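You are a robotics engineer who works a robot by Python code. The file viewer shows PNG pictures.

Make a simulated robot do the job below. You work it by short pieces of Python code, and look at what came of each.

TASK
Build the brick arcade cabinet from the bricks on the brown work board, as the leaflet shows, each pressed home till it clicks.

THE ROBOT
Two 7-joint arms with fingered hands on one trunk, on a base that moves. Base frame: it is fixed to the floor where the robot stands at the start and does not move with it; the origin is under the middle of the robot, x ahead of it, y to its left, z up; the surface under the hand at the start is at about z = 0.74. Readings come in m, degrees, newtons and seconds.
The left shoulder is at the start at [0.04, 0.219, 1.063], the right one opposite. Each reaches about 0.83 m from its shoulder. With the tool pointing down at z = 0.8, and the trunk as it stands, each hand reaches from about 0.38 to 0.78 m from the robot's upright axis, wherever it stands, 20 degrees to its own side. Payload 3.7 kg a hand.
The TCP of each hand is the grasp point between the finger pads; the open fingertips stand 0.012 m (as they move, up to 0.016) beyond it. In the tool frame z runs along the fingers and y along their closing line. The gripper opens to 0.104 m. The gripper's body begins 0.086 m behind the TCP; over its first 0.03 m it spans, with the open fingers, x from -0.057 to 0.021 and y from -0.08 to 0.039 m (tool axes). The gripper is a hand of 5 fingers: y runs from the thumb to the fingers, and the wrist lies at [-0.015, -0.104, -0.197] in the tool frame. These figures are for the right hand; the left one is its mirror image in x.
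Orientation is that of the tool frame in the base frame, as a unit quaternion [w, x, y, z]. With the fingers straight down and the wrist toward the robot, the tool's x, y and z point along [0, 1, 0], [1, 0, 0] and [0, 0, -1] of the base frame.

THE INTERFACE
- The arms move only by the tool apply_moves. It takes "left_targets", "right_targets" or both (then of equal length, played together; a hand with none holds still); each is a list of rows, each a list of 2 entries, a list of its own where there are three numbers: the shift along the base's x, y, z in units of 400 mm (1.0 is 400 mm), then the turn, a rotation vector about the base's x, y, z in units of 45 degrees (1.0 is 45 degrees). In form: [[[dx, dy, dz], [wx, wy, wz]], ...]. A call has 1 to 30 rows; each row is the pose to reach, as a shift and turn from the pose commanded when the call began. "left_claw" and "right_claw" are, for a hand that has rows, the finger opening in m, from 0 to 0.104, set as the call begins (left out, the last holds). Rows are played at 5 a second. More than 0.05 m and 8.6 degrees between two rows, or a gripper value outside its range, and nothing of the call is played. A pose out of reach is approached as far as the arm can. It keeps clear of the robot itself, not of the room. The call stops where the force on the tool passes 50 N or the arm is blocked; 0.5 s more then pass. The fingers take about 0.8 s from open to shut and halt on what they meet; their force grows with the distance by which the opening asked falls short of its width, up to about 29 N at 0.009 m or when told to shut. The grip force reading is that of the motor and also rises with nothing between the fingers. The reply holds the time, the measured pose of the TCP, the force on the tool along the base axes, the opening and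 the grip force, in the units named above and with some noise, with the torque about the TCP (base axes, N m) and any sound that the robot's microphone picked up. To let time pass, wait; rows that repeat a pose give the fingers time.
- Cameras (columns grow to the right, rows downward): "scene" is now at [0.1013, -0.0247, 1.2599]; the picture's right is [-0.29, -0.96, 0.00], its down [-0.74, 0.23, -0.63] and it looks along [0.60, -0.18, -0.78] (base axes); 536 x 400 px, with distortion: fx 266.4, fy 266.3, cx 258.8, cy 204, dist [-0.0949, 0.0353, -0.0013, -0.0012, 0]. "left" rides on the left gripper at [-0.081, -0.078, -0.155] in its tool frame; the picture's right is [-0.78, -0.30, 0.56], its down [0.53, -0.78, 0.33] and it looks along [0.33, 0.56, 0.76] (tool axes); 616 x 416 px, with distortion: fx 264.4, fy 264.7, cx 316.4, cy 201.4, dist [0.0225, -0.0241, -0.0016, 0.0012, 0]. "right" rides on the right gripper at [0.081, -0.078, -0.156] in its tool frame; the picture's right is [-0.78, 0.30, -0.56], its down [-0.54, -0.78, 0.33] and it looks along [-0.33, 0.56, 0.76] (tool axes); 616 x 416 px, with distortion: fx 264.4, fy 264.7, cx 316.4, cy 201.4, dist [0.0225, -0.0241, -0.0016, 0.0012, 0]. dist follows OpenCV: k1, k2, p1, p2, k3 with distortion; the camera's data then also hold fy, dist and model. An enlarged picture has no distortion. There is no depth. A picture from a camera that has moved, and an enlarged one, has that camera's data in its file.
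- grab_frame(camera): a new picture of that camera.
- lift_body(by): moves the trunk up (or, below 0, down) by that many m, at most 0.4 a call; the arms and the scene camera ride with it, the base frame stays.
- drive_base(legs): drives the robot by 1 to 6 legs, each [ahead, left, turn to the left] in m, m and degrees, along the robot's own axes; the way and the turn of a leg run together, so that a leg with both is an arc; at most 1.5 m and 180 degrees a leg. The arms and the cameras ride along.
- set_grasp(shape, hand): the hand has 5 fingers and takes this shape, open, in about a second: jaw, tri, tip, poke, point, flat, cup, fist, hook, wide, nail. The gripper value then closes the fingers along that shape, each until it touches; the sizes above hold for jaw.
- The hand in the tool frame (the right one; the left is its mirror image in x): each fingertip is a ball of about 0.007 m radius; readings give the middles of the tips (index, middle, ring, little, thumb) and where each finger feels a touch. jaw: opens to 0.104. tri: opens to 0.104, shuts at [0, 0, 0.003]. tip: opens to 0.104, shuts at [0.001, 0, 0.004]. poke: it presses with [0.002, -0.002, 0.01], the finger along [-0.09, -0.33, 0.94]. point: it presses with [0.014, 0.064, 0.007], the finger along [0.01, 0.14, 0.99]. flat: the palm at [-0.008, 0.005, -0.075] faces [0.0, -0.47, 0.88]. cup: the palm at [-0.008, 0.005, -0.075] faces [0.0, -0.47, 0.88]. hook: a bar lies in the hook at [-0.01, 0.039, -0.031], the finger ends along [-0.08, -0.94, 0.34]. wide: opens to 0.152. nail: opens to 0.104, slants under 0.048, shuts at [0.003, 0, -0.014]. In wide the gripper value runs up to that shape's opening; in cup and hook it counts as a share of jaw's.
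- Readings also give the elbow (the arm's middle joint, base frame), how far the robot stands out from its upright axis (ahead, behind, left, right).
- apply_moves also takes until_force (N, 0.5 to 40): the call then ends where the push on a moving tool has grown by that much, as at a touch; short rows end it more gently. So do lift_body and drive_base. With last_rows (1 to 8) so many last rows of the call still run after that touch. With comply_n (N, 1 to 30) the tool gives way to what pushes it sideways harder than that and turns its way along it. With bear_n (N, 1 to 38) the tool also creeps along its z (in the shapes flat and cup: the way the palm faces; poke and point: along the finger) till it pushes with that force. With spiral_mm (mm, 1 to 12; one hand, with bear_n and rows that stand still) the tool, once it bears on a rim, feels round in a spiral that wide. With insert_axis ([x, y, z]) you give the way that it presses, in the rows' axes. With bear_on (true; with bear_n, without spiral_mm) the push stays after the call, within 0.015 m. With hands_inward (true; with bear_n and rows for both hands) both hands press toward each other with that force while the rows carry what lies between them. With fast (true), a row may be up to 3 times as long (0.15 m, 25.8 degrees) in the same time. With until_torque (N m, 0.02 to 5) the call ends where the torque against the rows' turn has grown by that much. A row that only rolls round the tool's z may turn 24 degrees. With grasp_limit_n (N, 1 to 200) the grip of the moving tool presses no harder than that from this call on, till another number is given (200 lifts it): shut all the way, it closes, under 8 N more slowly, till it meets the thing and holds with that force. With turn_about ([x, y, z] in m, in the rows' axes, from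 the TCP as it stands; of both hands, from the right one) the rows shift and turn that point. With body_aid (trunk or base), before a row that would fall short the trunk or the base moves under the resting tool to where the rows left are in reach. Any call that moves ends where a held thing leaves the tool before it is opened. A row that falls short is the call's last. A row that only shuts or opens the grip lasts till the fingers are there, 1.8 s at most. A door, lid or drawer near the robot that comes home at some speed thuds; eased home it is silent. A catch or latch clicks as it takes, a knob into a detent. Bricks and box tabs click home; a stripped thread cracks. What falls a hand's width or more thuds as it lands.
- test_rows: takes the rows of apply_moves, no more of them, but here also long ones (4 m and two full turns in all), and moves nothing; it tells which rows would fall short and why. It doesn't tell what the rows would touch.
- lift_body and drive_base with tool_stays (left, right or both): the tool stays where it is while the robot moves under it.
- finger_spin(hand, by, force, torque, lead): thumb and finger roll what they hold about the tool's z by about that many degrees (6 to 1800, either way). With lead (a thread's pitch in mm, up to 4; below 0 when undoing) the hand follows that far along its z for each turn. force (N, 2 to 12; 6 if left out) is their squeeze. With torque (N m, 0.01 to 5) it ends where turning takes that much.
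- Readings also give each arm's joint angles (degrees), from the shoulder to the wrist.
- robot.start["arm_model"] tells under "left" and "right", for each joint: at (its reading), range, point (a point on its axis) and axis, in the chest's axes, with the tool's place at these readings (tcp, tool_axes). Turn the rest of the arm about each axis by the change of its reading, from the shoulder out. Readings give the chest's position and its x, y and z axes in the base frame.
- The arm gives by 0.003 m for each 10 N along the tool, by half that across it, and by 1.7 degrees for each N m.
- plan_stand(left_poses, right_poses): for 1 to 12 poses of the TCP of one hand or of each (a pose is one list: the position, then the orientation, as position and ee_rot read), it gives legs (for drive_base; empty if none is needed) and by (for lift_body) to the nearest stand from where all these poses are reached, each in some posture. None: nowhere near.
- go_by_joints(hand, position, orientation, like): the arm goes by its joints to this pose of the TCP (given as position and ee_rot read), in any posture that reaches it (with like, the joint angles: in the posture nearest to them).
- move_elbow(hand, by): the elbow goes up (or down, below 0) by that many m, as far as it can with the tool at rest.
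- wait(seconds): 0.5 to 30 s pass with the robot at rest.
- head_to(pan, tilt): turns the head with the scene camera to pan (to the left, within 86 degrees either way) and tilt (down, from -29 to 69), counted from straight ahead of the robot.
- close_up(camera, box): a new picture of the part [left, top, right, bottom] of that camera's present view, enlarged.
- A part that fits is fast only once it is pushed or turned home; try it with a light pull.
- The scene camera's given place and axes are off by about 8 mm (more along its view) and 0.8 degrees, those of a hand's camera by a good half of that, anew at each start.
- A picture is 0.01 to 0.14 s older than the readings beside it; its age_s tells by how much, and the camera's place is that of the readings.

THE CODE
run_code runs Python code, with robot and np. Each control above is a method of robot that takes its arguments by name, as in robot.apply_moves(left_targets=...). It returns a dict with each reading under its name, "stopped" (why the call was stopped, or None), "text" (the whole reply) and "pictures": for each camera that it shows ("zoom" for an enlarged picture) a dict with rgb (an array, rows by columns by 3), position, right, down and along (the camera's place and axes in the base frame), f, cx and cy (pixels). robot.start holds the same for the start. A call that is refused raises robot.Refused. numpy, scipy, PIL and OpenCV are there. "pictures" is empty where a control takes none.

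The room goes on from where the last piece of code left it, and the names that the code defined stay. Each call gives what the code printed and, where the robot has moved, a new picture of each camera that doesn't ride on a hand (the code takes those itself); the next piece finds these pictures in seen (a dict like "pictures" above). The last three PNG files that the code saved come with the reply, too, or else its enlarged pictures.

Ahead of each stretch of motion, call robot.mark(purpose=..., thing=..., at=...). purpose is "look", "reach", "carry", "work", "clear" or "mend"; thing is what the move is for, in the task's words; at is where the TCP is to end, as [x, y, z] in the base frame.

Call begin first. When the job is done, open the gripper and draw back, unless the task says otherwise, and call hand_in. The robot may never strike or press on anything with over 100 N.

Request:
begin()

```text
The code runs in /workdir/runs/start0.
clock: 0.0
left_position: [0.5552, 0.1603, 1.0319]
left_ee_rot: [-0.001, 0.707, 0.707, -0.001]
left_force: [0.8, -0.3, 0.2]
left_wrist_torque: [0.0, 0.04, 0.03]
left_grip_width: 0.1038
left_gripper_force: 0.1
left_shape: jaw
left_fingertips: [[-0.0063, 0.0582, 0.0025], [0.0118, 0.0593, 0.0039], [0.0283, 0.0598, -0.0001], [0.0429, 0.0571, -0.0192], [0.0003, -0.0583, 0.0021]]
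left_joint angles: [82.5, 28.9, -45.6, 94.5, 51.6, -107.6, 44.0]
left_elbow: [0.3253, 0.3606, 1.0375]
right_position: [0.4523, -0.2378, 0.9773]
right_ee_rot: [0.0, 0.707, 0.707, 0.0]
right_force: [0.3, -0.4, 0.6]
right_wrist_torque: [-0.01, -0.01, -0.01]
right_grip_width: 0.1036
right_gripper_force: 0.0
right_shape: jaw
right_fingertips: [[0.006, 0.058, 0.0031], [-0.0108, 0.0595, 0.0037], [-0.0279, 0.0595, -0.0002], [-0.043, 0.0572, -0.02], [-0.0003, -0.0589, 0.002]]
right_joint angles: [-22.5, 133.1, 30.2, 122.9, 89.1, -48.9, 65.3]
right_elbow: [0.143, -0.4446, 1.2617]
trunk travel left (down, up): [-0.3, 0.171]
robot x, y, heading: [0.0009, -0.0038, 0.1]
stands out: [0.631, 0.398, 0.438, 0.523]
chest position: [0.0029, -0.001, 1.0619]
chest axes: [[1.0, 0.0, -0.0017], [0.0, 1.0, 0.0005], [0.0017, -0.0005, 1.0]]
head pan, tilt: [-16.9, 50.8]
at 0 s; pictures: scene
```

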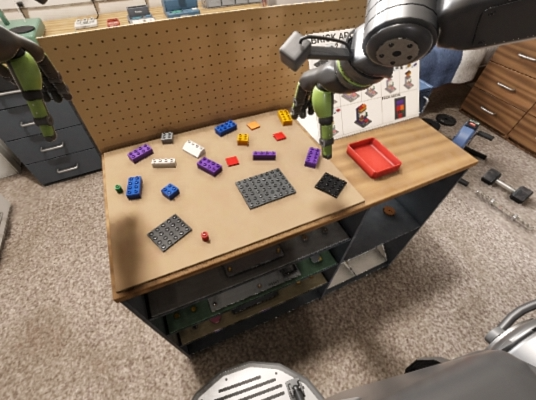

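```python
from PIL import Image
import cv2, os
print(robot.start.keys())
print({k:(v if k!='rgb' else v.shape) for k,v in robot.start['pictures']['scene'].items()})
def save(p,name,scale=1):
    im=Image.fromarray(p['rgb'] if isinstance(p,dict) else p)
    if scale!=1: im=im.resize((int(im.width*scale),int(im.height*scale)),Image.LANCZOS)
    im.save(name); return name
r=robot.close_up(camera='scene',box=[290,10,440,150])
z=r['pictures']['zoom']; print({k:(v if k!='rgb' else v.shape) for k,v in z.items()})
save(z,'a.png')
r=robot.grab_frame(camera='right'); save(r['pictures']['right'],'b.png',1.5)
print(r['text'])
r=robot.grab_frame(camera='left'); save(r['pictures']['left'],'c.png',1.5)
```

```text
dict_keys(['stopped', 'text', 'clock', 'left_position', 'left_ee_rot', 'left_force', 'left_wrist_torque', 'left_grip_width', 'left_gripper_force', 'left_shape', 'left_fingertips', 'left_joint angles', 'left_elbow', 'right_position', 'right_ee_rot', 'right_force', 'right_wrist_torque', 'right_grip_width', 'right_gripper_force', 'right_shape', 'right_fingertips', 'right_joint angles', 'right_elbow', 'trunk travel left (down, up)', 'robot x, y, heading', 'stands out', 'chest position', 'chest axes', 'head pan, tilt', 'pictures', 'arm_model'])
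{'position': array([ 0.1013, -0.0247,  1.2599]), 'right': array([-0.2915, -0.9566,  0.    ]), 'down': array([-0.7424,  0.2263, -0.6306]), 'along': array([ 0.6032, -0.1838, -0.7761]), 'f': 266.4, 'cx': 258.8, 'cy': 204.0, 'fy': 266.3, 'dist': array([-0.0949,  0.0353, -0.0013, -0.0012,  0.    ]), 'model': 'radial', 'age_s': 0.027, 'rgb': (400, 536, 3)}
{'position': array([ 0.1013, -0.0247,  1.2599]), 'right': array([-0.2915, -0.9566,  0.    ]), 'down': array([-0.7424,  0.2263, -0.6306]), 'along': array([ 0.6032, -0.1838, -0.7761]), 'f': 692.7, 'cx': -24.5, 'cy': 536.7, 'age_s': 0.027, 'rgb': (396, 536, 3)}
taken
at 0 s; pictures: a.png, b.png, c.png
```

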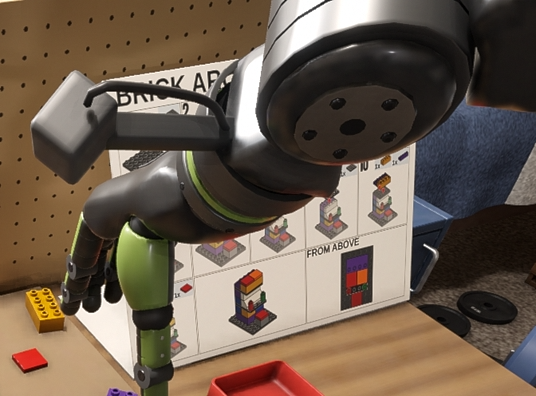

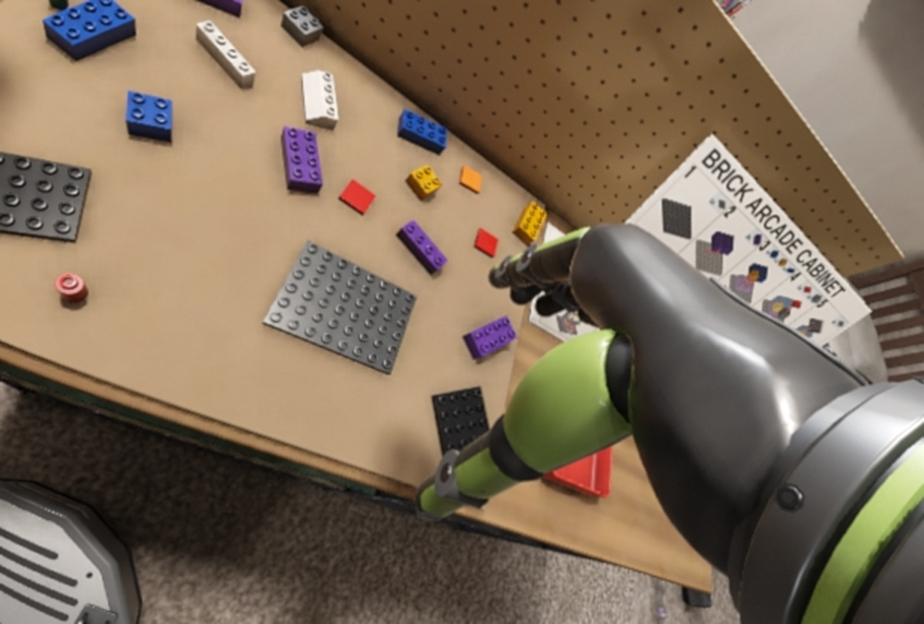

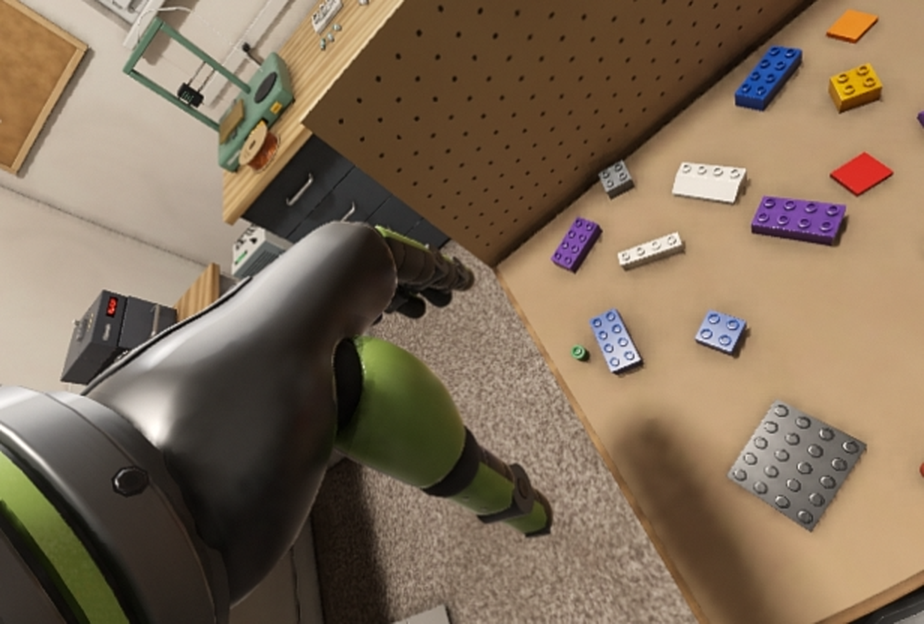

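```python
r=robot.close_up(camera='scene',box=[100,110,230,210]); Z1=r['pictures']['zoom']; save(Z1,'a.png',2)
r=robot.close_up(camera='scene',box=[210,95,360,210]); Z2=r['pictures']['zoom']; save(Z2,'b.png',2)
r=robot.close_up(camera='right',box=[400,80,600,250]); save(r['pictures']['zoom'],'c.png',2)
print(robot.start['arm_model'])
```

```text
{'left': {'at': [82.48, 28.92, -45.63, 94.47, 51.58, -107.63, 43.95], 'range': [[-66.0, 170.0], [-23.0, 147.0], [-147.0, 147.0], [2.0, 144.0], [-164.0, 164.0], [-115.0, 115.0], [-172.0, 172.0]], 'point': [[0.0382, 0.1511, 0.0006], [0.0382, 0.2197, 0.0005], [0.1208, 0.2657, -0.0102], [0.3222, 0.3605, -0.0224], [0.3743, 0.3072, 0.0378], [0.4469, 0.1756, 0.1684], [0.48, 0.1756, 0.1246]], 'axis': [[0.0, -1.0, 0.0005], [0.1292, 0.0005, 0.9916], [-0.868, -0.4835, 0.1133], [0.243, -0.6125, -0.7522], [-0.3642, 0.6611, -0.656], [-0.5534, -0.7201, -0.4185], [-0.6036, 0.0004, 0.7973]], 'slides': [False, False, False, False, False, False, False], 'tcp': [0.5517, 0.1605, -0.0286], 'tool_axes': [[0.0, 1.0, -0.0005], [1.0, 0.0, 0.0022], [0.0022, -0.0005, -1.0]]}, 'right': {'at': [-22.47, 133.11, 30.23, 122.89, 89.12, -48.93, 65.33], 'range': [[-66.0, 170.0], [-23.0, 147.0], [-147.0, 147.0], [2.0, 144.0], [-164.0, 164.0], [-115.0, 115.0], [-172.0, 172.0]], 'point': [[0.0382, -0.1501, 0.0007], [0.0382, -0.2186, 0.0008], [0.063, -0.2881, 0.0609], [0.1396, -0.4432, 0.2015], [0.2148, -0.3875, 0.1809], [0.3436, -0.2511, 0.1144], [0.3768, -0.2511, 0.0705]], 'axis': [[0.0, -1.0, 0.0005], [-0.9247, 0.0002, 0.3807], [0.2602, -0.7297, 0.6323], [-0.2253, 0.5909, 0.7746], [0.6471, 0.6852, -0.3344], [0.7248, -0.4168, 0.5485], [0.6034, -0.0002, -0.7974]], 'slides': [False, False, False, False, False, False, False], 'tcp': [0.4484, -0.2362, -0.0827], 'tool_axes':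 [[-0.0004, 1.0, -0.0006], [1.0, 0.0004, 0.002], [0.002, -0.0006, -1.0]]}}
at 0 s; pictures: a.png, b.png, c.png
```

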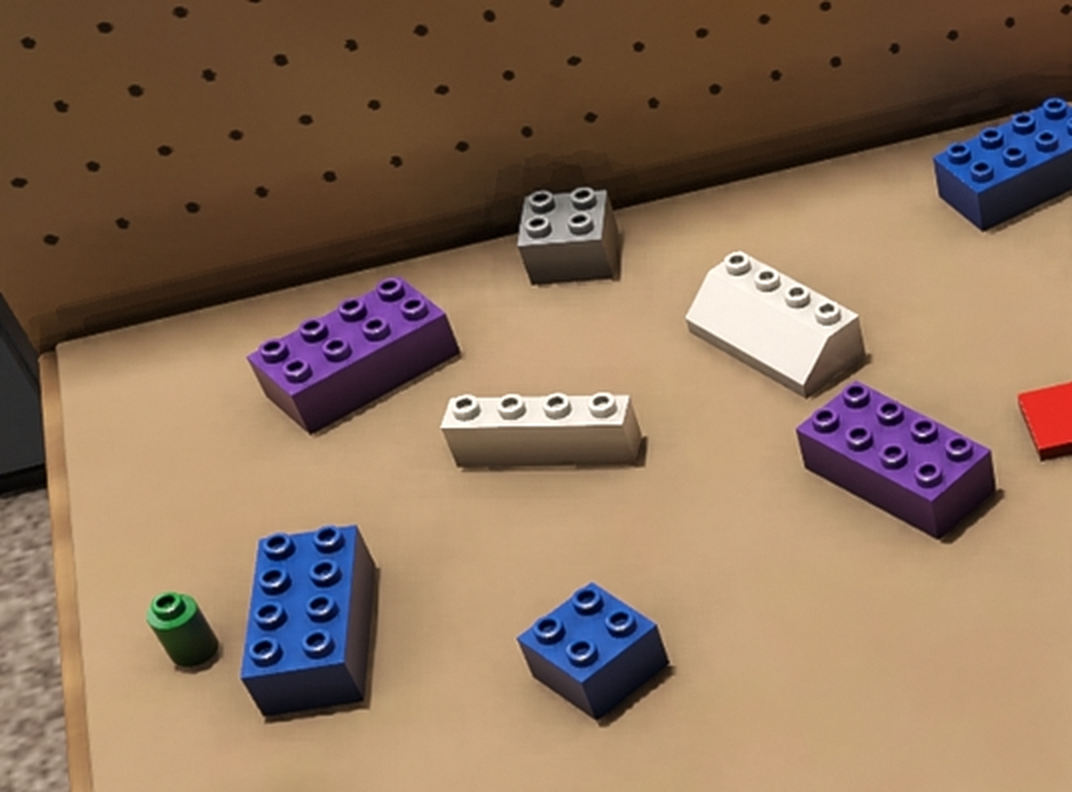

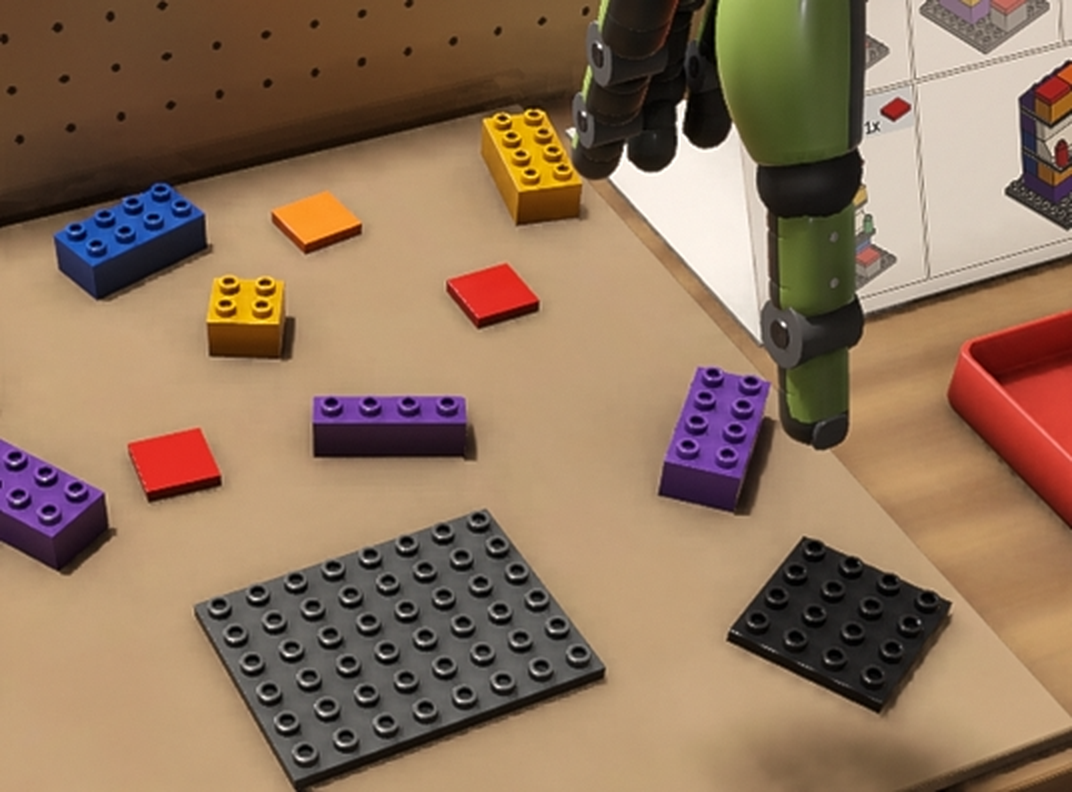

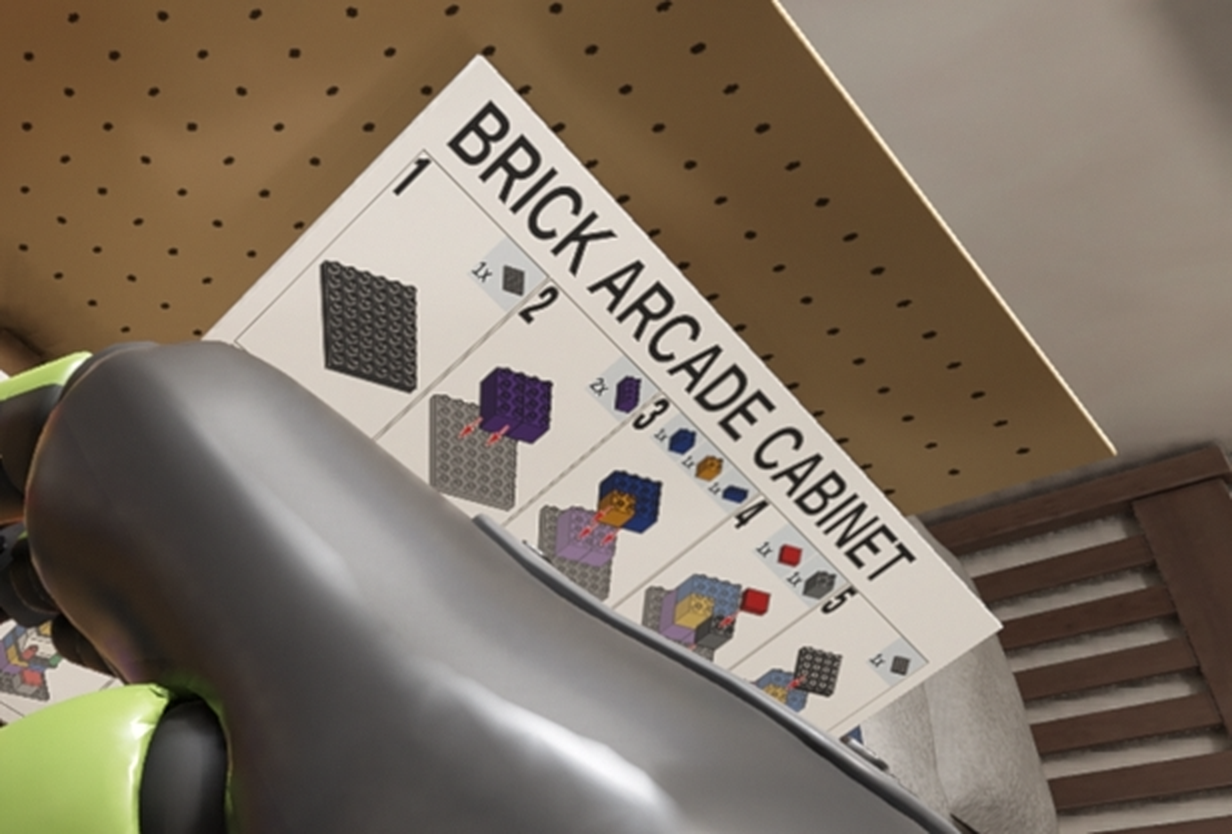

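```python
from scipy.spatial.transform import Rotation as Rot
def ray(p,u,v):
    fy=p.get('fy',p['f'])
    if p.get('dist') is not None:
        K=np.array([[p['f'],0,p['cx']],[0,fy,p['cy']],[0,0,1.]])
        x,y=cv2.undistortPoints(np.array([[[u,v]]],float),K,np.array(p['dist'],float))[0,0]
    else:
        x,y=(u-p['cx'])/p['f'],(v-p['cy'])/fy
    d=x*np.array(p['right'])+y*np.array(p['down'])+np.array(p['along'])
    return d/np.linalg.norm(d)
def onz(p,u,v,z):
    d=ray(p,u,v); o=np.array(p['position']); return o+d*(z-o[2])/d[2]
def proj(p,X):
    X=np.atleast_2d(X)-np.array(p['position'])
    c=np.stack([X@p['right'],X@p['down'],X@p['along']],1)
    x,y=c[:,0]/c[:,2],c[:,1]/c[:,2]
    if p.get('dist') is not None:
        k1,k2,p1,p2,k3=p['dist']; r2=x*x+y*y; s=1+k1*r2+k2*r2*r2+k3*r2**3
        x,y=x*s+2*p1*x*y+p2*(r2+2*x*x), y*s+p1*(r2+2*y*y)+2*p2*x*y
    return np.stack([p['f']*x+p['cx'],p.get('fy',p['f'])*y+p['cy']],1)
S0=robot.start['pictures']['scene']
for n,(u,v) in dict(p1=(217,606),p2=(478,518),p3=(578,654),p4=(305,753)).items():
    print(n,onz(Z2,u/2,v/2,0.75))
for n,(u,v) in dict(lb=(322,153),rb=(420,117),board_fl=(104,153),board_nl=(113,292),board_nr=(365,202),board_fr=(288,110),tray=(373,160)).items():
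    print(n,onz(S0,u,v,0.74))
print(Z2['rgb'].shape,Z2['f'])
```

```text
p1 [ 0.58299906 -0.11556834  0.75      ]
p2 [ 0.6001471  -0.23056909  0.75      ]
p3 [ 0.5177816  -0.24221372  0.75      ]
p4 [ 0.50127572 -0.1282097   0.75      ]
lb [ 0.63899531 -0.3874397   0.74      ]
rb [ 0.72249638 -0.82433251  0.74      ]
board_fl [0.83812918 0.24989617 0.74      ]
board_nl [0.37048646 0.20343515 0.74      ]
board_nr [ 0.43193754 -0.41090763  0.74      ]
board_fr [ 0.89010236 -0.37468765  0.74      ]
tray [ 0.56732609 -0.5217      0.74      ]
(396, 536, 3) 892.5
at 0 s; pictures: none, as the robot has not moved
```

```python
R0=np.array([[0,1,0],[1,0,0],[0,0,-1.]]).T
def Rq(q): return Rot.from_quat([q[1],q[2],q[3],q[0]]).as_matrix()
def qR(R):
    q=Rot.from_matrix(R).as_quat(); return [q[3],q[0],q[1],q[2]]
def Rz(a): return Rot.from_euler('z',a,degrees=True).as_matrix()
def Ry(a): return Rot.from_euler('y',a,degrees=True).as_matrix()
def Rx(a): return Rot.from_euler('x',a,degrees=True).as_matrix()
rr=robot.grab_frame(camera='right'); PR0=rr['pictures']['right']
ll=robot.grab_frame(camera='left'); PL0=ll['pictures']['left']
print(rr.keys())
st=robot.start
def camtool(p,pos,q):
    R=Rq(q); return R.T@(np.array(p['position'])-pos), R.T@np.stack([p['right'],p['down'],p['along']],1)
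CT={'right':camtool(PR0,np.array(st['right_position']),st['right_ee_rot']),'left':camtool(PL0,np.array(st['left_position']),st['left_ee_rot'])}
print(CT)
def vcam(hand,pos,R):
    t,C=CT[hand]; p=dict(PR0); C=R@C
    p.update(position=np.array(pos)+R@t,right=C[:,0],down=C[:,1],along=C[:,2]); return p
def tri(obs):
    A=np.zeros((3,3));b=np.zeros(3)
    for p,u,v in obs:
        d=ray(p,u,v);M=np.eye(3)-np.outer(d,d);A+=M;b+=M@np.array(p['position'])
    return np.linalg.solve(A,b)
# leaflet plane
lb=np.array([0.639,-0.387,0.74]); rb=np.array([0.7225,-0.824,0.74])
ex=(rb-lb)/np.linalg.norm(rb-lb)
for lean in (10,15,20,25,30):
    n0=np.cross([0,0,1],ex); up=np.cos(np.radians(lean))*np.array([0,0,1])+np.sin(np.radians(lean))*n0
    n=np.cross(ex,up)
    out=[]
    for u,v in ((712/1.5,135/1.5),(872/1.5,314/1.5)):
        d=ray(PR0,u,v);o=PR0['position'];X=o+d*((lb-o)@n)/(d@n); out+= [(X-lb)@ex,(X-lb)@up]
    print(lean,np.round(out,3))
```

```text
dict_keys(['stopped', 'text', 'taken', 'pictures'])
{'right': (array([ 0.08  , -0.0777, -0.1542]), array([[-0.7768, -0.5349, -0.3323],
       [ 0.2974, -0.7767,  0.5552],
       [-0.5551,  0.3324,  0.7625]])), 'left': (array([-0.0812    , -0.07903816, -0.15477703]), array([[-0.7758    ,  0.5348    ,  0.3348    ],
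       [-0.29472315, -0.77635969,  0.55705223],
       [ 0.55783596,  0.33349754,  0.76002722]]))}
10 [-0.054  0.31   0.288  0.299]
15 [-0.033  0.308  0.34   0.296]
20 [-0.012  0.308  0.39   0.294]
25 [0.009 0.31  0.441 0.296]
30 [0.03  0.315 0.493 0.299]
at 0 s; pictures: none, as the robot has not moved
```

```python
lean=24; n0=np.cross([0,0,1],ex); up=np.cos(np.radians(lean))*np.array([0,0,1])+np.sin(np.radians(lean))*n0
LF=np.array([lb,lb+0.44*ex,lb+0.44*ex+0.305*up,lb+0.305*up]); print(LF)
def outline(P,n=10):
    return np.concatenate([np.linspace(P[i],P[(i+1)%len(P)],n) for i in range(len(P))])
cands=[((0.47,-0.36,0.95),-40,0),((0.48,-0.42,0.93),-50,0),((0.50,-0.45,0.95),-55,15),((0.50,-0.42,0.95),-45,20),((0.48,-0.42,0.9),-65,0),((0.5,-0.40,0.95),-60,10)]
ims=[]
for pos,yaw,tilt in cands:
    R=Rz(yaw)@Ry(-tilt)@R0
    p=vcam('right',pos,R); im=PR0['rgb'].copy()
    cv2.polylines(im,[proj(p,outline(LF)).astype(np.int32)],True,(255,0,0),2)
    cv2.putText(im,str((pos,yaw,tilt)),(10,400),0,0.7,(255,255,0),2)
    ims.append(im)
save(np.vstack([np.hstack(ims[:2]),np.hstack(ims[2:4]),np.hstack(ims[4:])]),'a.png')
```

```text
[[ 0.639      -0.387       0.74      ]
 [ 0.72157926 -0.81918129  0.74      ]
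 [ 0.84342951 -0.79589869  1.01863136]
 [ 0.76085025 -0.3637174   1.01863136]]
at 0 s; pictures: a.png
```

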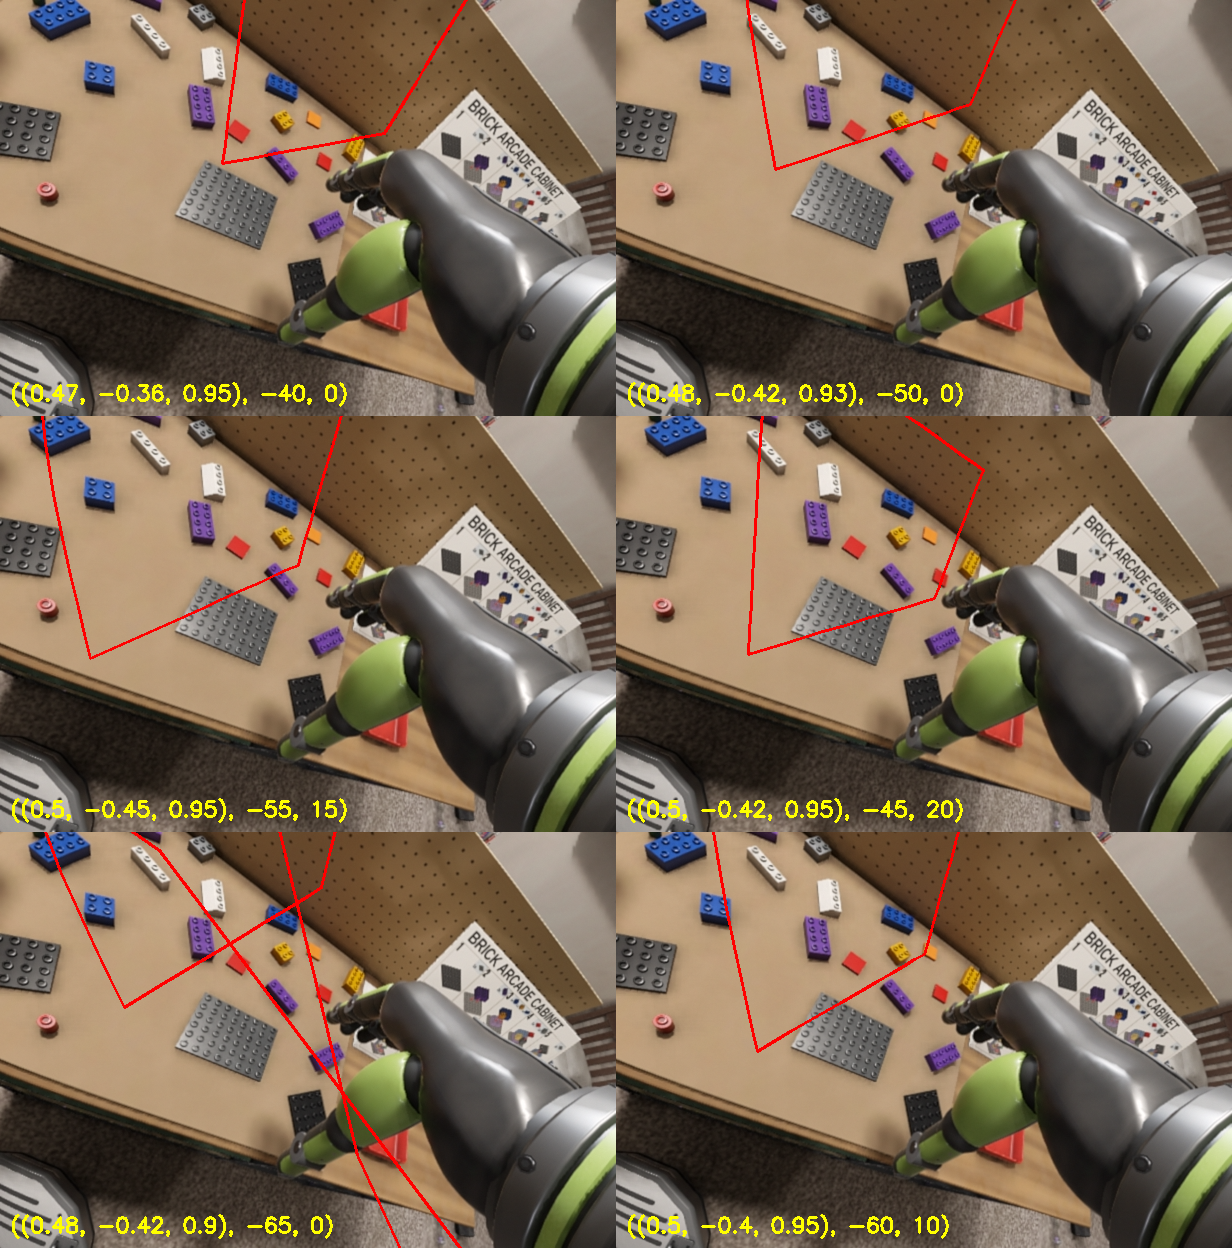

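```python
from scipy.spatial.transform import Slerp
LAST=dict(robot.start)
CMD={h:(np.array(LAST[h+'_position']),Rq(LAST[h+'_ee_rot'])) for h in ('left','right')}
def upd(r):
    for k,v in r.items():
        if k not in('pictures',): LAST[k]=v
    return r
def meas(h): return np.array(LAST[h+'_position']),Rq(LAST[h+'_ee_rot'])
def path(start,wps,vmax=0.04,wmax=7.5,ease=True,smooth=True,n=None):
    P=[start]+[(np.array(p,float),R) for p,R in wps]
    seg=[max(np.linalg.norm(P[i+1][0]-P[i][0])/vmax,np.degrees((Rot.from_matrix(P[i+1][1]@P[i][1].T)).magnitude())/wmax,1e-6) for i in range(len(P)-1)]
    T=np.concatenate([[0],np.cumsum(seg)]); L=T[-1]
    if n is None: n=int(np.ceil(L+(1.5 if ease else 0)))
    n=max(n,1)
    w=np.ones(n)
    if ease and n>=3: w[0]=0.6; w[-1]=0.35; 
    if ease and n>=5: w[-2]=0.75
    s=np.cumsum(w)/w.sum()*L
    sl=Slerp(T,Rot.from_matrix([R for _,R in P])); PP=np.array([p for p,_ in P])
    out=[]
    for t in s:
        t=min(t,L)
        out.append((np.array([np.interp(t,T,PP[:,k]) for k in range(3)]),sl(t).as_matrix()))
    return out
def torows(start,poses):
    return [[list(map(float,(p-start[0])/0.4)),list(map(float,np.degrees(Rot.from_matrix(R@start[1].T).as_rotvec())/45))] for p,R in poses]
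def brief(r,h):
    p,R=meas(h); e=Rot.from_matrix(R@R0.T).as_euler('xyz',degrees=True)
    print(f"t={r['clock']} stop={r['stopped']} {h} pos={np.round(p,4)} rpy={np.round(e,1)} F={r[h+'_force']} T={r[h+'_wrist_torque']} w={r[h+'_grip_width']} gf={r[h+'_gripper_force']}", {k:v for k,v in r.items() if 'sound' in k or 'touch' in k or 'heard' in k})
def go(h,wps,claw=None,vmax=0.04,wmax=7.5,test=False,hold=0,ease=True,**kw):
    poses=path(CMD[h],wps,vmax,wmax,ease); poses+= [poses[-1]]*hold
    rows=torows(CMD[h],poses)
    if test:
        r=robot.test_rows(**{h+'_targets':rows}); print(r['text']); return r
    a={h+'_targets':rows}
    if claw is not None: a[h+'_claw']=claw
    r=upd(robot.apply_moves(**a,**kw))
    CMD[h]=poses[-1] if (r['stopped'] is None and 'bear_n' not in kw and 'comply_n' not in kw) else meas(h)
    brief(r,h); return r
Rl=Rz(-45)@Ry(-30)@R0; pl=(0.52,-0.44,0.95)
print(proj(vcam('right',pl,Rl),LF))
r=go('right',[(pl,Rl)],test=True)
```

```text
[[ 91.60167516 287.06185176]
 [299.19532396 215.32080667]
 [339.74757746  90.09138434]
 [131.92627387 -64.69201328]]
every row is in reach
right fingertips at the last pose, as now bent (base frame): [[0.559, -0.471, 0.977], [0.548, -0.484, 0.977], [0.535, -0.495, 0.981], [0.516, -0.497, 0.996], [0.483, -0.403, 0.92]]
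at 0 s; pictures: scene
```

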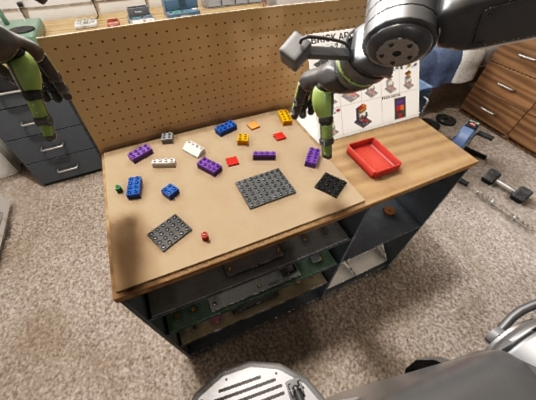

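```python
Rl=Rz(-45)@Ry(-38)@R0; pl=(0.53,-0.46,0.97)
print(proj(vcam('right',pl,Rl),LF))
r=go('right',[(pl,Rl)],test=True)
if 'every row' in r['text']:
    robot.mark(purpose='look',thing='leaflet',at=list(pl))
    r=go('right',[(pl,Rl)])
    print(r['text'])
    PR1=robot.grab_frame(camera='right')['pictures']['right']; save(PR1,'a.png',2)
```

```text
[[ 37.56179116 342.67351332]
 [278.02686862 246.36370175]
 [313.2561034  120.86805834]
 [ 92.23646938 -30.79994275]]
every row is in reach
right fingertips at the last pose, as now bent (base frame): [[0.566, -0.488, 1.004], [0.555, -0.501, 1.004], [0.541, -0.512, 1.007], [0.521, -0.513, 1.021], [0.496, -0.427, 0.933]]
t=3.0 stop=None right pos=[ 0.528  -0.4578  0.9727] rpy=[ -0.1 -38.  -44.8] F=[0.0, -0.6, -0.1] T=[0.02, -0.03, -0.02] w=0.1038 gf=0.1 {}
clock: 3.0
left_position: [0.5553, 0.1598, 1.0319]
left_ee_rot: [-0.001, 0.707, 0.707, 0.0]
left_force: [-0.2, -0.5, -0.2]
left_wrist_torque: [-0.02, 0.0, 0.0]
left_grip_width: 0.1038
left_gripper_force: 0.0
left_shape: jaw
left_fingertips: [[-0.0063, 0.0582, 0.0025], [0.0118, 0.0593, 0.0039], [0.0283, 0.0598, -0.0001], [0.0429, 0.0571, -0.0192], [0.0003, -0.0583, 0.0021]]
left_joint angles: [82.5, 28.9, -45.7, 94.4, 51.6, -107.7, 44.0]
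left_elbow: [0.3239, 0.3583, 1.0389]
right_position: [0.528, -0.4578, 0.9727]
right_ee_rot: [0.301, 0.873, 0.363, 0.124]
right_force: [0.0, -0.6, -0.1]
right_wrist_torque: [0.02, -0.03, -0.02]
right_grip_width: 0.1038
right_gripper_force: 0.1
right_shape: jaw
right_fingertips: [[0.006, 0.058, 0.0031], [-0.0108, 0.0595, 0.0037], [-0.0279, 0.0595, -0.0002], [-0.043, 0.0572, -0.02], [-0.0003, -0.0589, 0.002]]
right_joint angles: [-34.2, 126.2, 18.1, 118.3, 28.9, -77.8, 119.4]
right_elbow: [0.165, -0.4696, 1.2093]
right joints allow a turn about the tool's z of: [80.0, -360.0]
trunk travel left (down, up): [-0.3, 0.171]
robot x, y, heading: [0.0009, -0.0038, 0.1]
stands out: [0.631, 0.398, 0.437, 0.552]
chest position: [0.003, -0.0014, 1.0619]
chest axes: [[1.0, 0.0, -0.0018], [0.0, 1.0, 0.0009], [0.0018, -0.0009, 1.0]]
head pan, tilt: [-16.9, 50.8]
at 3 s; pictures: scene, a.png
```

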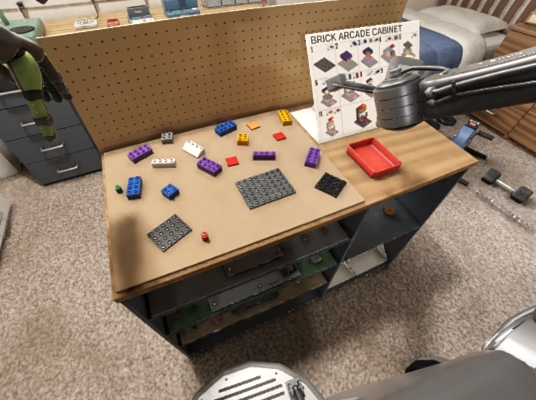

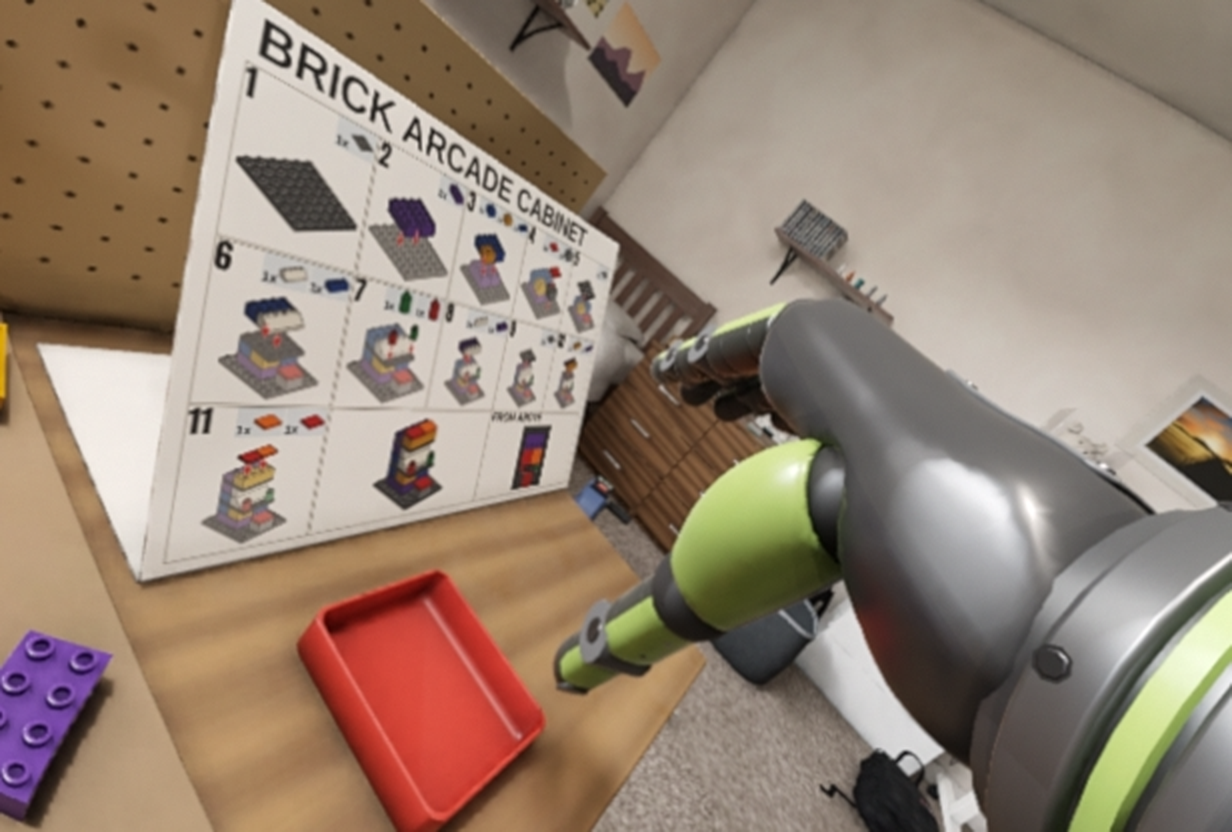

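```python
cor=[(141/2,580/2),(571/2,487/2),(620/2,244/2),(238/2,-8/2)]
def nrm(p,u,v,ref):
    d=ray(p,u,v); return np.array([d@ref['right'],d@ref['down']])/(d@ref['along'])
Wl,Hl=0.44,0.305
src=np.array([[0,Hl],[Wl,Hl],[Wl,0],[0,0]],np.float32)
Hm=cv2.getPerspectiveTransform(src,np.array([nrm(PR1,u,v,PR1) for u,v in cor],np.float32))
def leaf(x0,y0,x1,y1,ppm=7000,avg=3,cam='right',ref=None,H=None):
    ref=ref or PR1; H=Hm if H is None else H
    xs,ys=np.meshgrid(np.arange(x0,x1,1/ppm),np.arange(y0,y1,1/ppm))
    q=np.stack([xs,ys,np.ones_like(xs)],-1)@H.T; q=q/q[...,2:]
    X=np.array(ref['position'])+q[...,0:1]*ref['right']+q[...,1:2]*ref['down']+ref['along']
    uv=proj(ref,X.reshape(-1,3)); 
    box=[max(0,uv[:,0].min()-1),max(0,uv[:,1].min()-1),uv[:,0].max()+1,uv[:,1].max()+1]
    acc=0
    for i in range(avg):
        z=robot.close_up(camera=cam,box=[float(b) for b in box])['pictures']['zoom']
        uv=proj(z,X.reshape(-1,3)).reshape(xs.shape+(2,)).astype(np.float32)
        acc=acc+cv2.remap(z['rgb'],uv[...,0],uv[...,1],cv2.INTER_CUBIC).astype(float)
    print(box,z['f'],z['rgb'].shape)
    return (acc/avg).astype(np.uint8)
save(leaf(0,0,Wl,Hl,3000,1),'a.png')
```

```text
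[np.float64(69.55528363325152), 0, np.float64(310.9345457770953), np.float64(290.7747213943485)] 373.8 (417, 616, 3)
at 3 s; pictures: a.png
```

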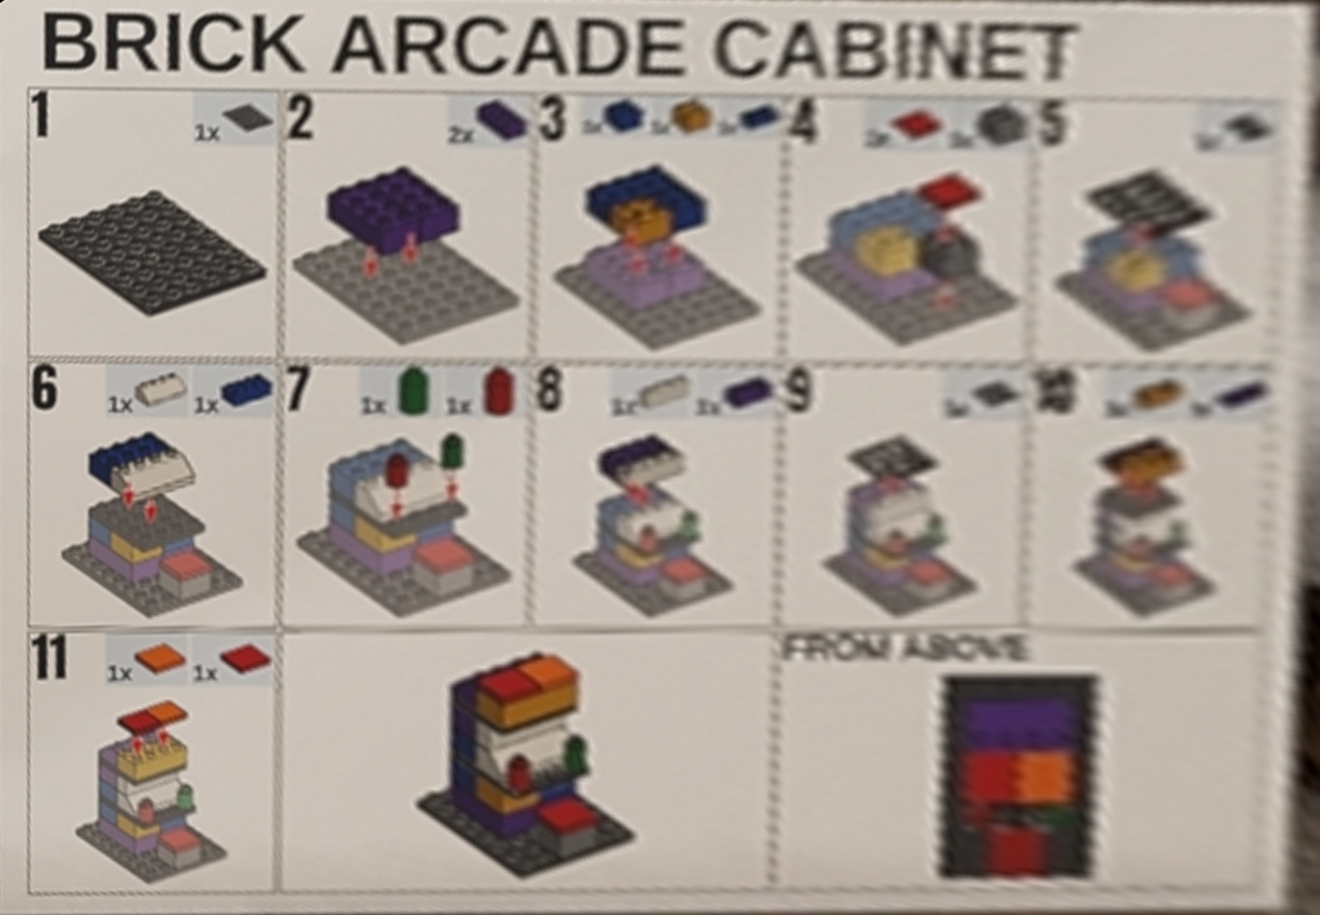

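```python
def cell(c,r,w=1,ppm=8000):
    x0=0.008+c*0.0835; y0=0.029+r*0.0895
    return leaf(x0,y0,x0+0.0865*w,y0+0.092,ppm)
C={}
for i in range(11): C[i+1]=cell(i%5,i//5)
save(np.hstack([C[1][:730,:690],C[2][:730,:690]]),'a.png'); save(np.hstack([C[3][:730,:690],C[4][:730,:690]]),'b.png'); save(np.hstack([C[5][:730,:690],C[6][:730,:690]]),'c.png')
```

```text
[np.float64(105.01208276941603), np.float64(28.220421289269865), np.float64(191.2290499882185), np.float64(138.67305702998672)] 993.7 (417, 616, 3)
[np.float64(174.96611215830072), np.float64(65.61813450828487), np.float64(235.08228561043143), np.float64(151.11700953861288)] 1299.8 (417, 616, 3)
[np.float64(221.13916570039112), np.float64(90.69624418236143), np.float64(265.96169108678674), np.float64(159.87676420391148)] 1605.0 (417, 616, 3)
[np.float64(253.63829015213287), np.float64(108.3369661611304), np.float64(288.8385999555756), np.float64(166.36632934787914)] 1907.4 (417, 616, 3)
[np.float64(277.7370979404345), np.float64(121.36890526886107), np.float64(306.4679916354509), np.float64(171.36709926658588)] 2214.6 (417, 616, 3)
[np.float64(91.29170323663556), np.float64(114.81490846118697), np.float64(179.1882237078166), np.float64(204.9966307337173)] 1226.8 (417, 616, 3)
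[np.float64(163.1809349070039), np.float64(134.35379805284606), np.float64(224.71765161723803), np.float64(205.95147207640682)] 1545.0 (417, 616, 3)
[np.float64(210.89668186248775), np.float64(147.27882502099388), np.float64(256.8266087266544), np.float64(206.61067673443694)] 1865.8 (417, 616, 3)
[np.float64(244.60513546069768), np.float64(156.35908666511924), np.float64(280.6714217916732), np.float64(207.09401005169923)] 2179.8 (417, 616, 3)
[np.float64(269.6657741365166), np.float64(163.07541961657859), np.float64(299.08689997771756), np.float64(207.46405177958047)] 2486.4 (417, 616, 3)
[np.float64(78.84063754959558), np.float64(199.21972713285697), np.float64(167.45679015144782), np.float64(284.72047928408455)] 1283.3 (417, 616, 3)
at 3 s; pictures: a.png, b.png, c.png
```

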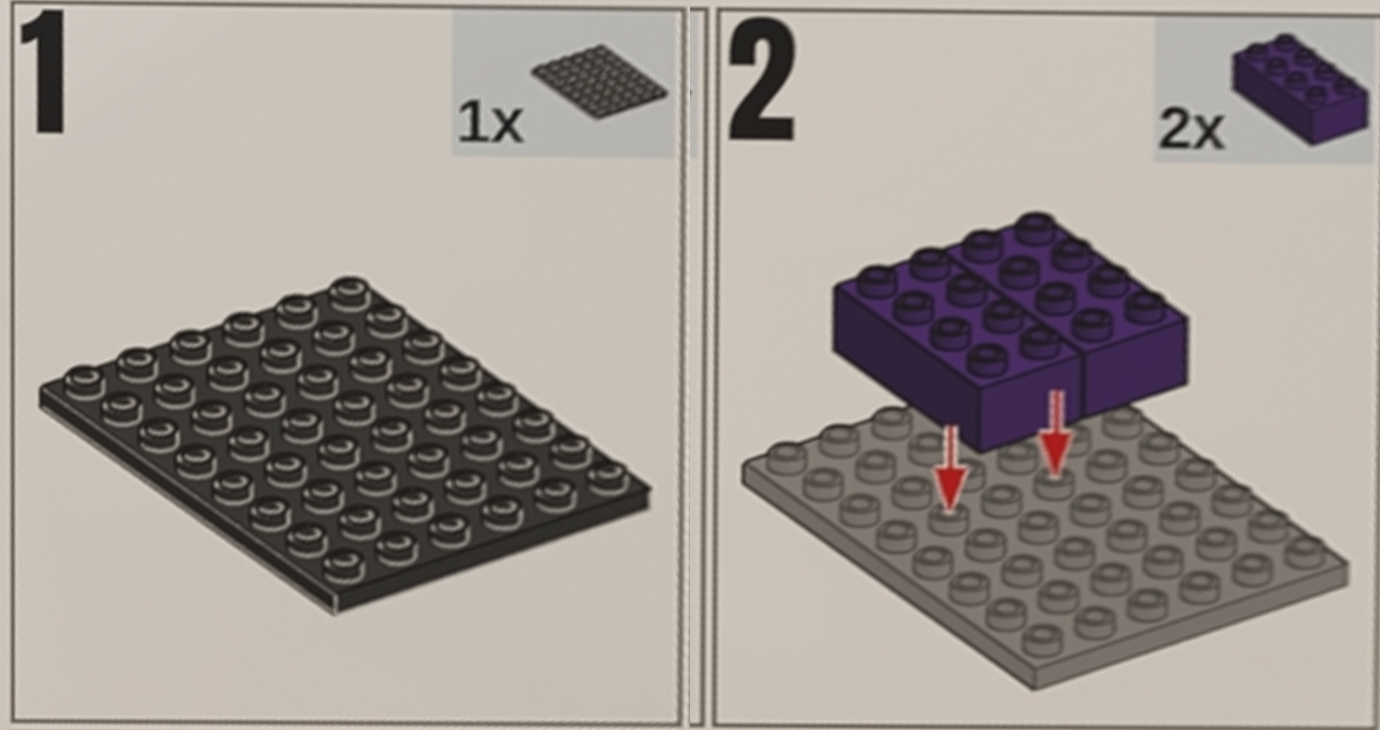

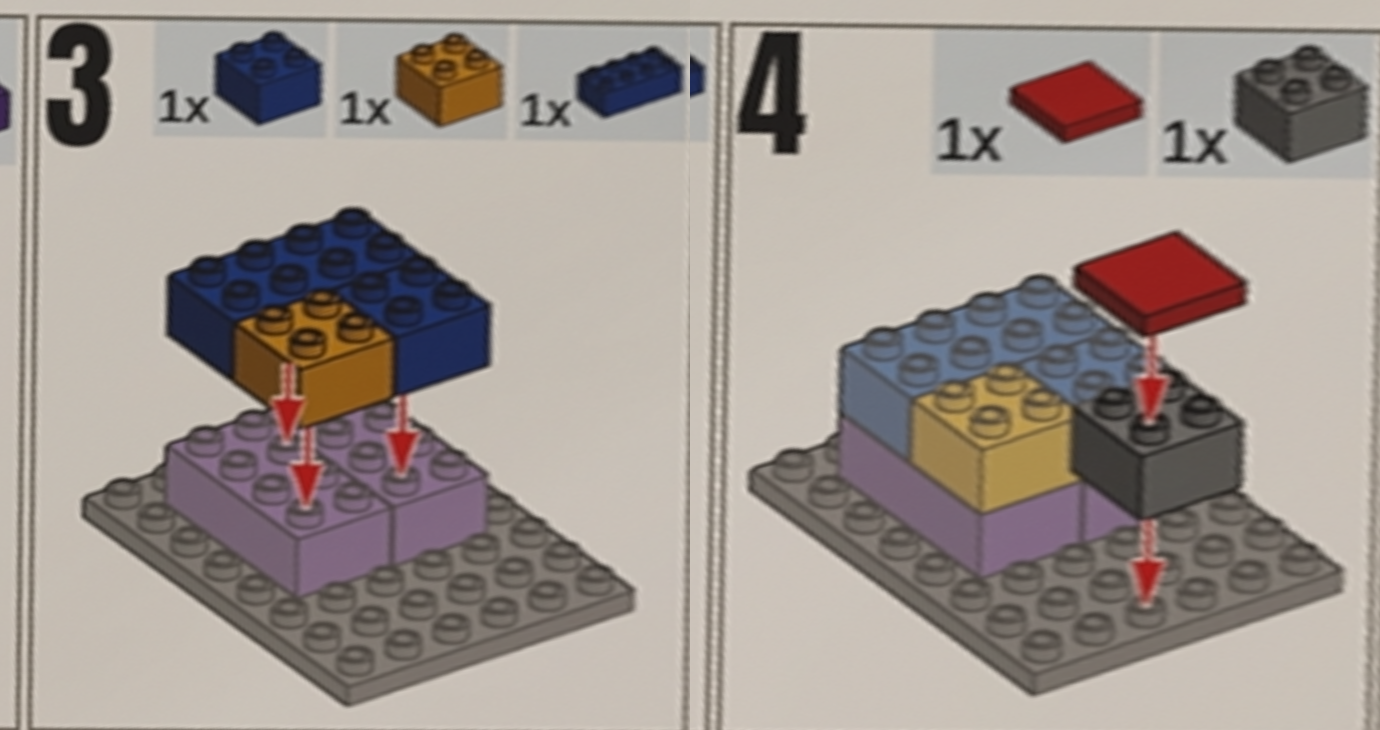

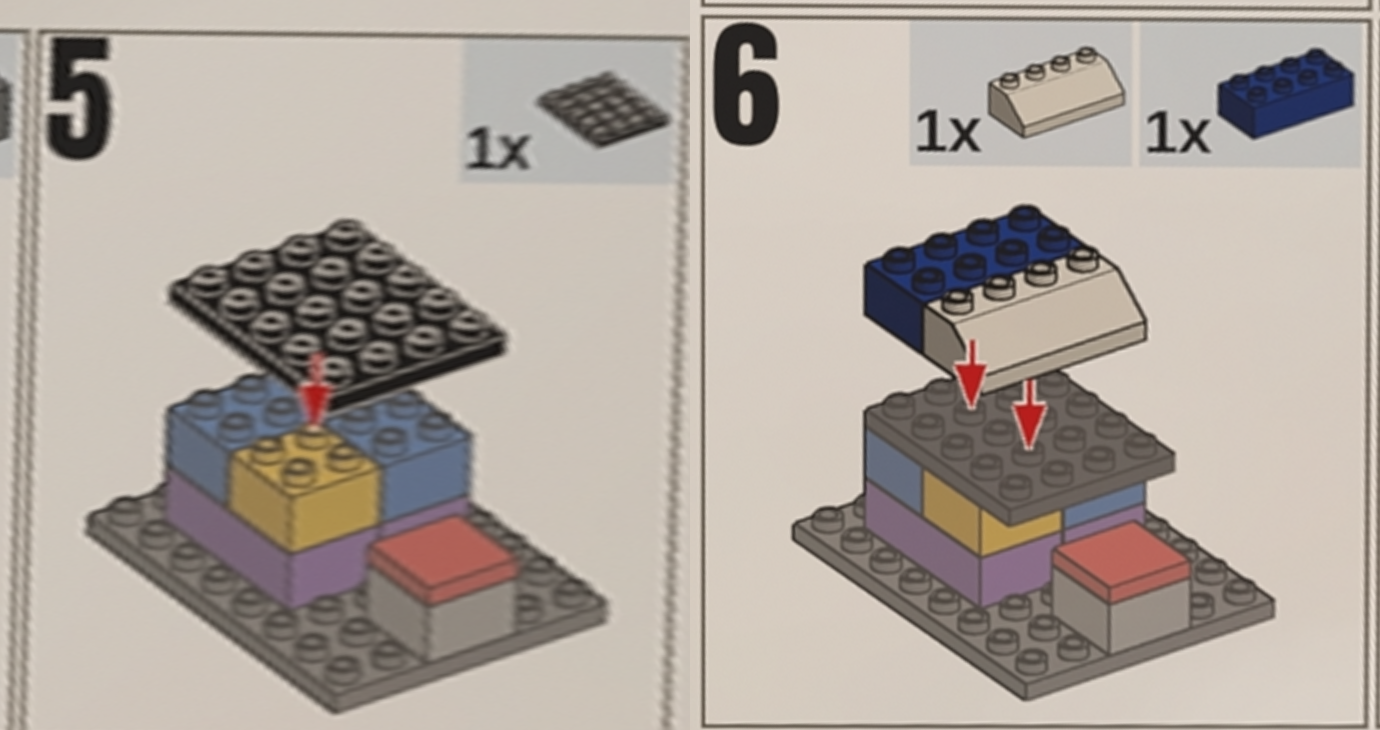

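```python
save(np.hstack([C[7][:730,:690],C[8][:730,:690]]),'a.png'); save(np.hstack([C[9][:730,:690],C[10][:730,:690]]),'b.png')
CF=leaf(0.125,0.208,0.225,0.3,8000); CA=leaf(0.30,0.208,0.385,0.3,8000)
save(np.hstack([C[11][:730,:690],CF[:730],CA[:730]]),'c.png')
```

```text
[np.float64(173.5607025711288), np.float64(201.77811025539597), np.float64(234.5498392298369), np.float64(265.5364629549393)] 1732.3 (417, 616, 3)
[np.float64(249.48506065648348), np.float64(203.70066719110227), np.float64(282.4233559577473), np.float64(249.870629977524)] 2385.2 (417, 616, 3)
at 3 s; pictures: a.png, b.png
```

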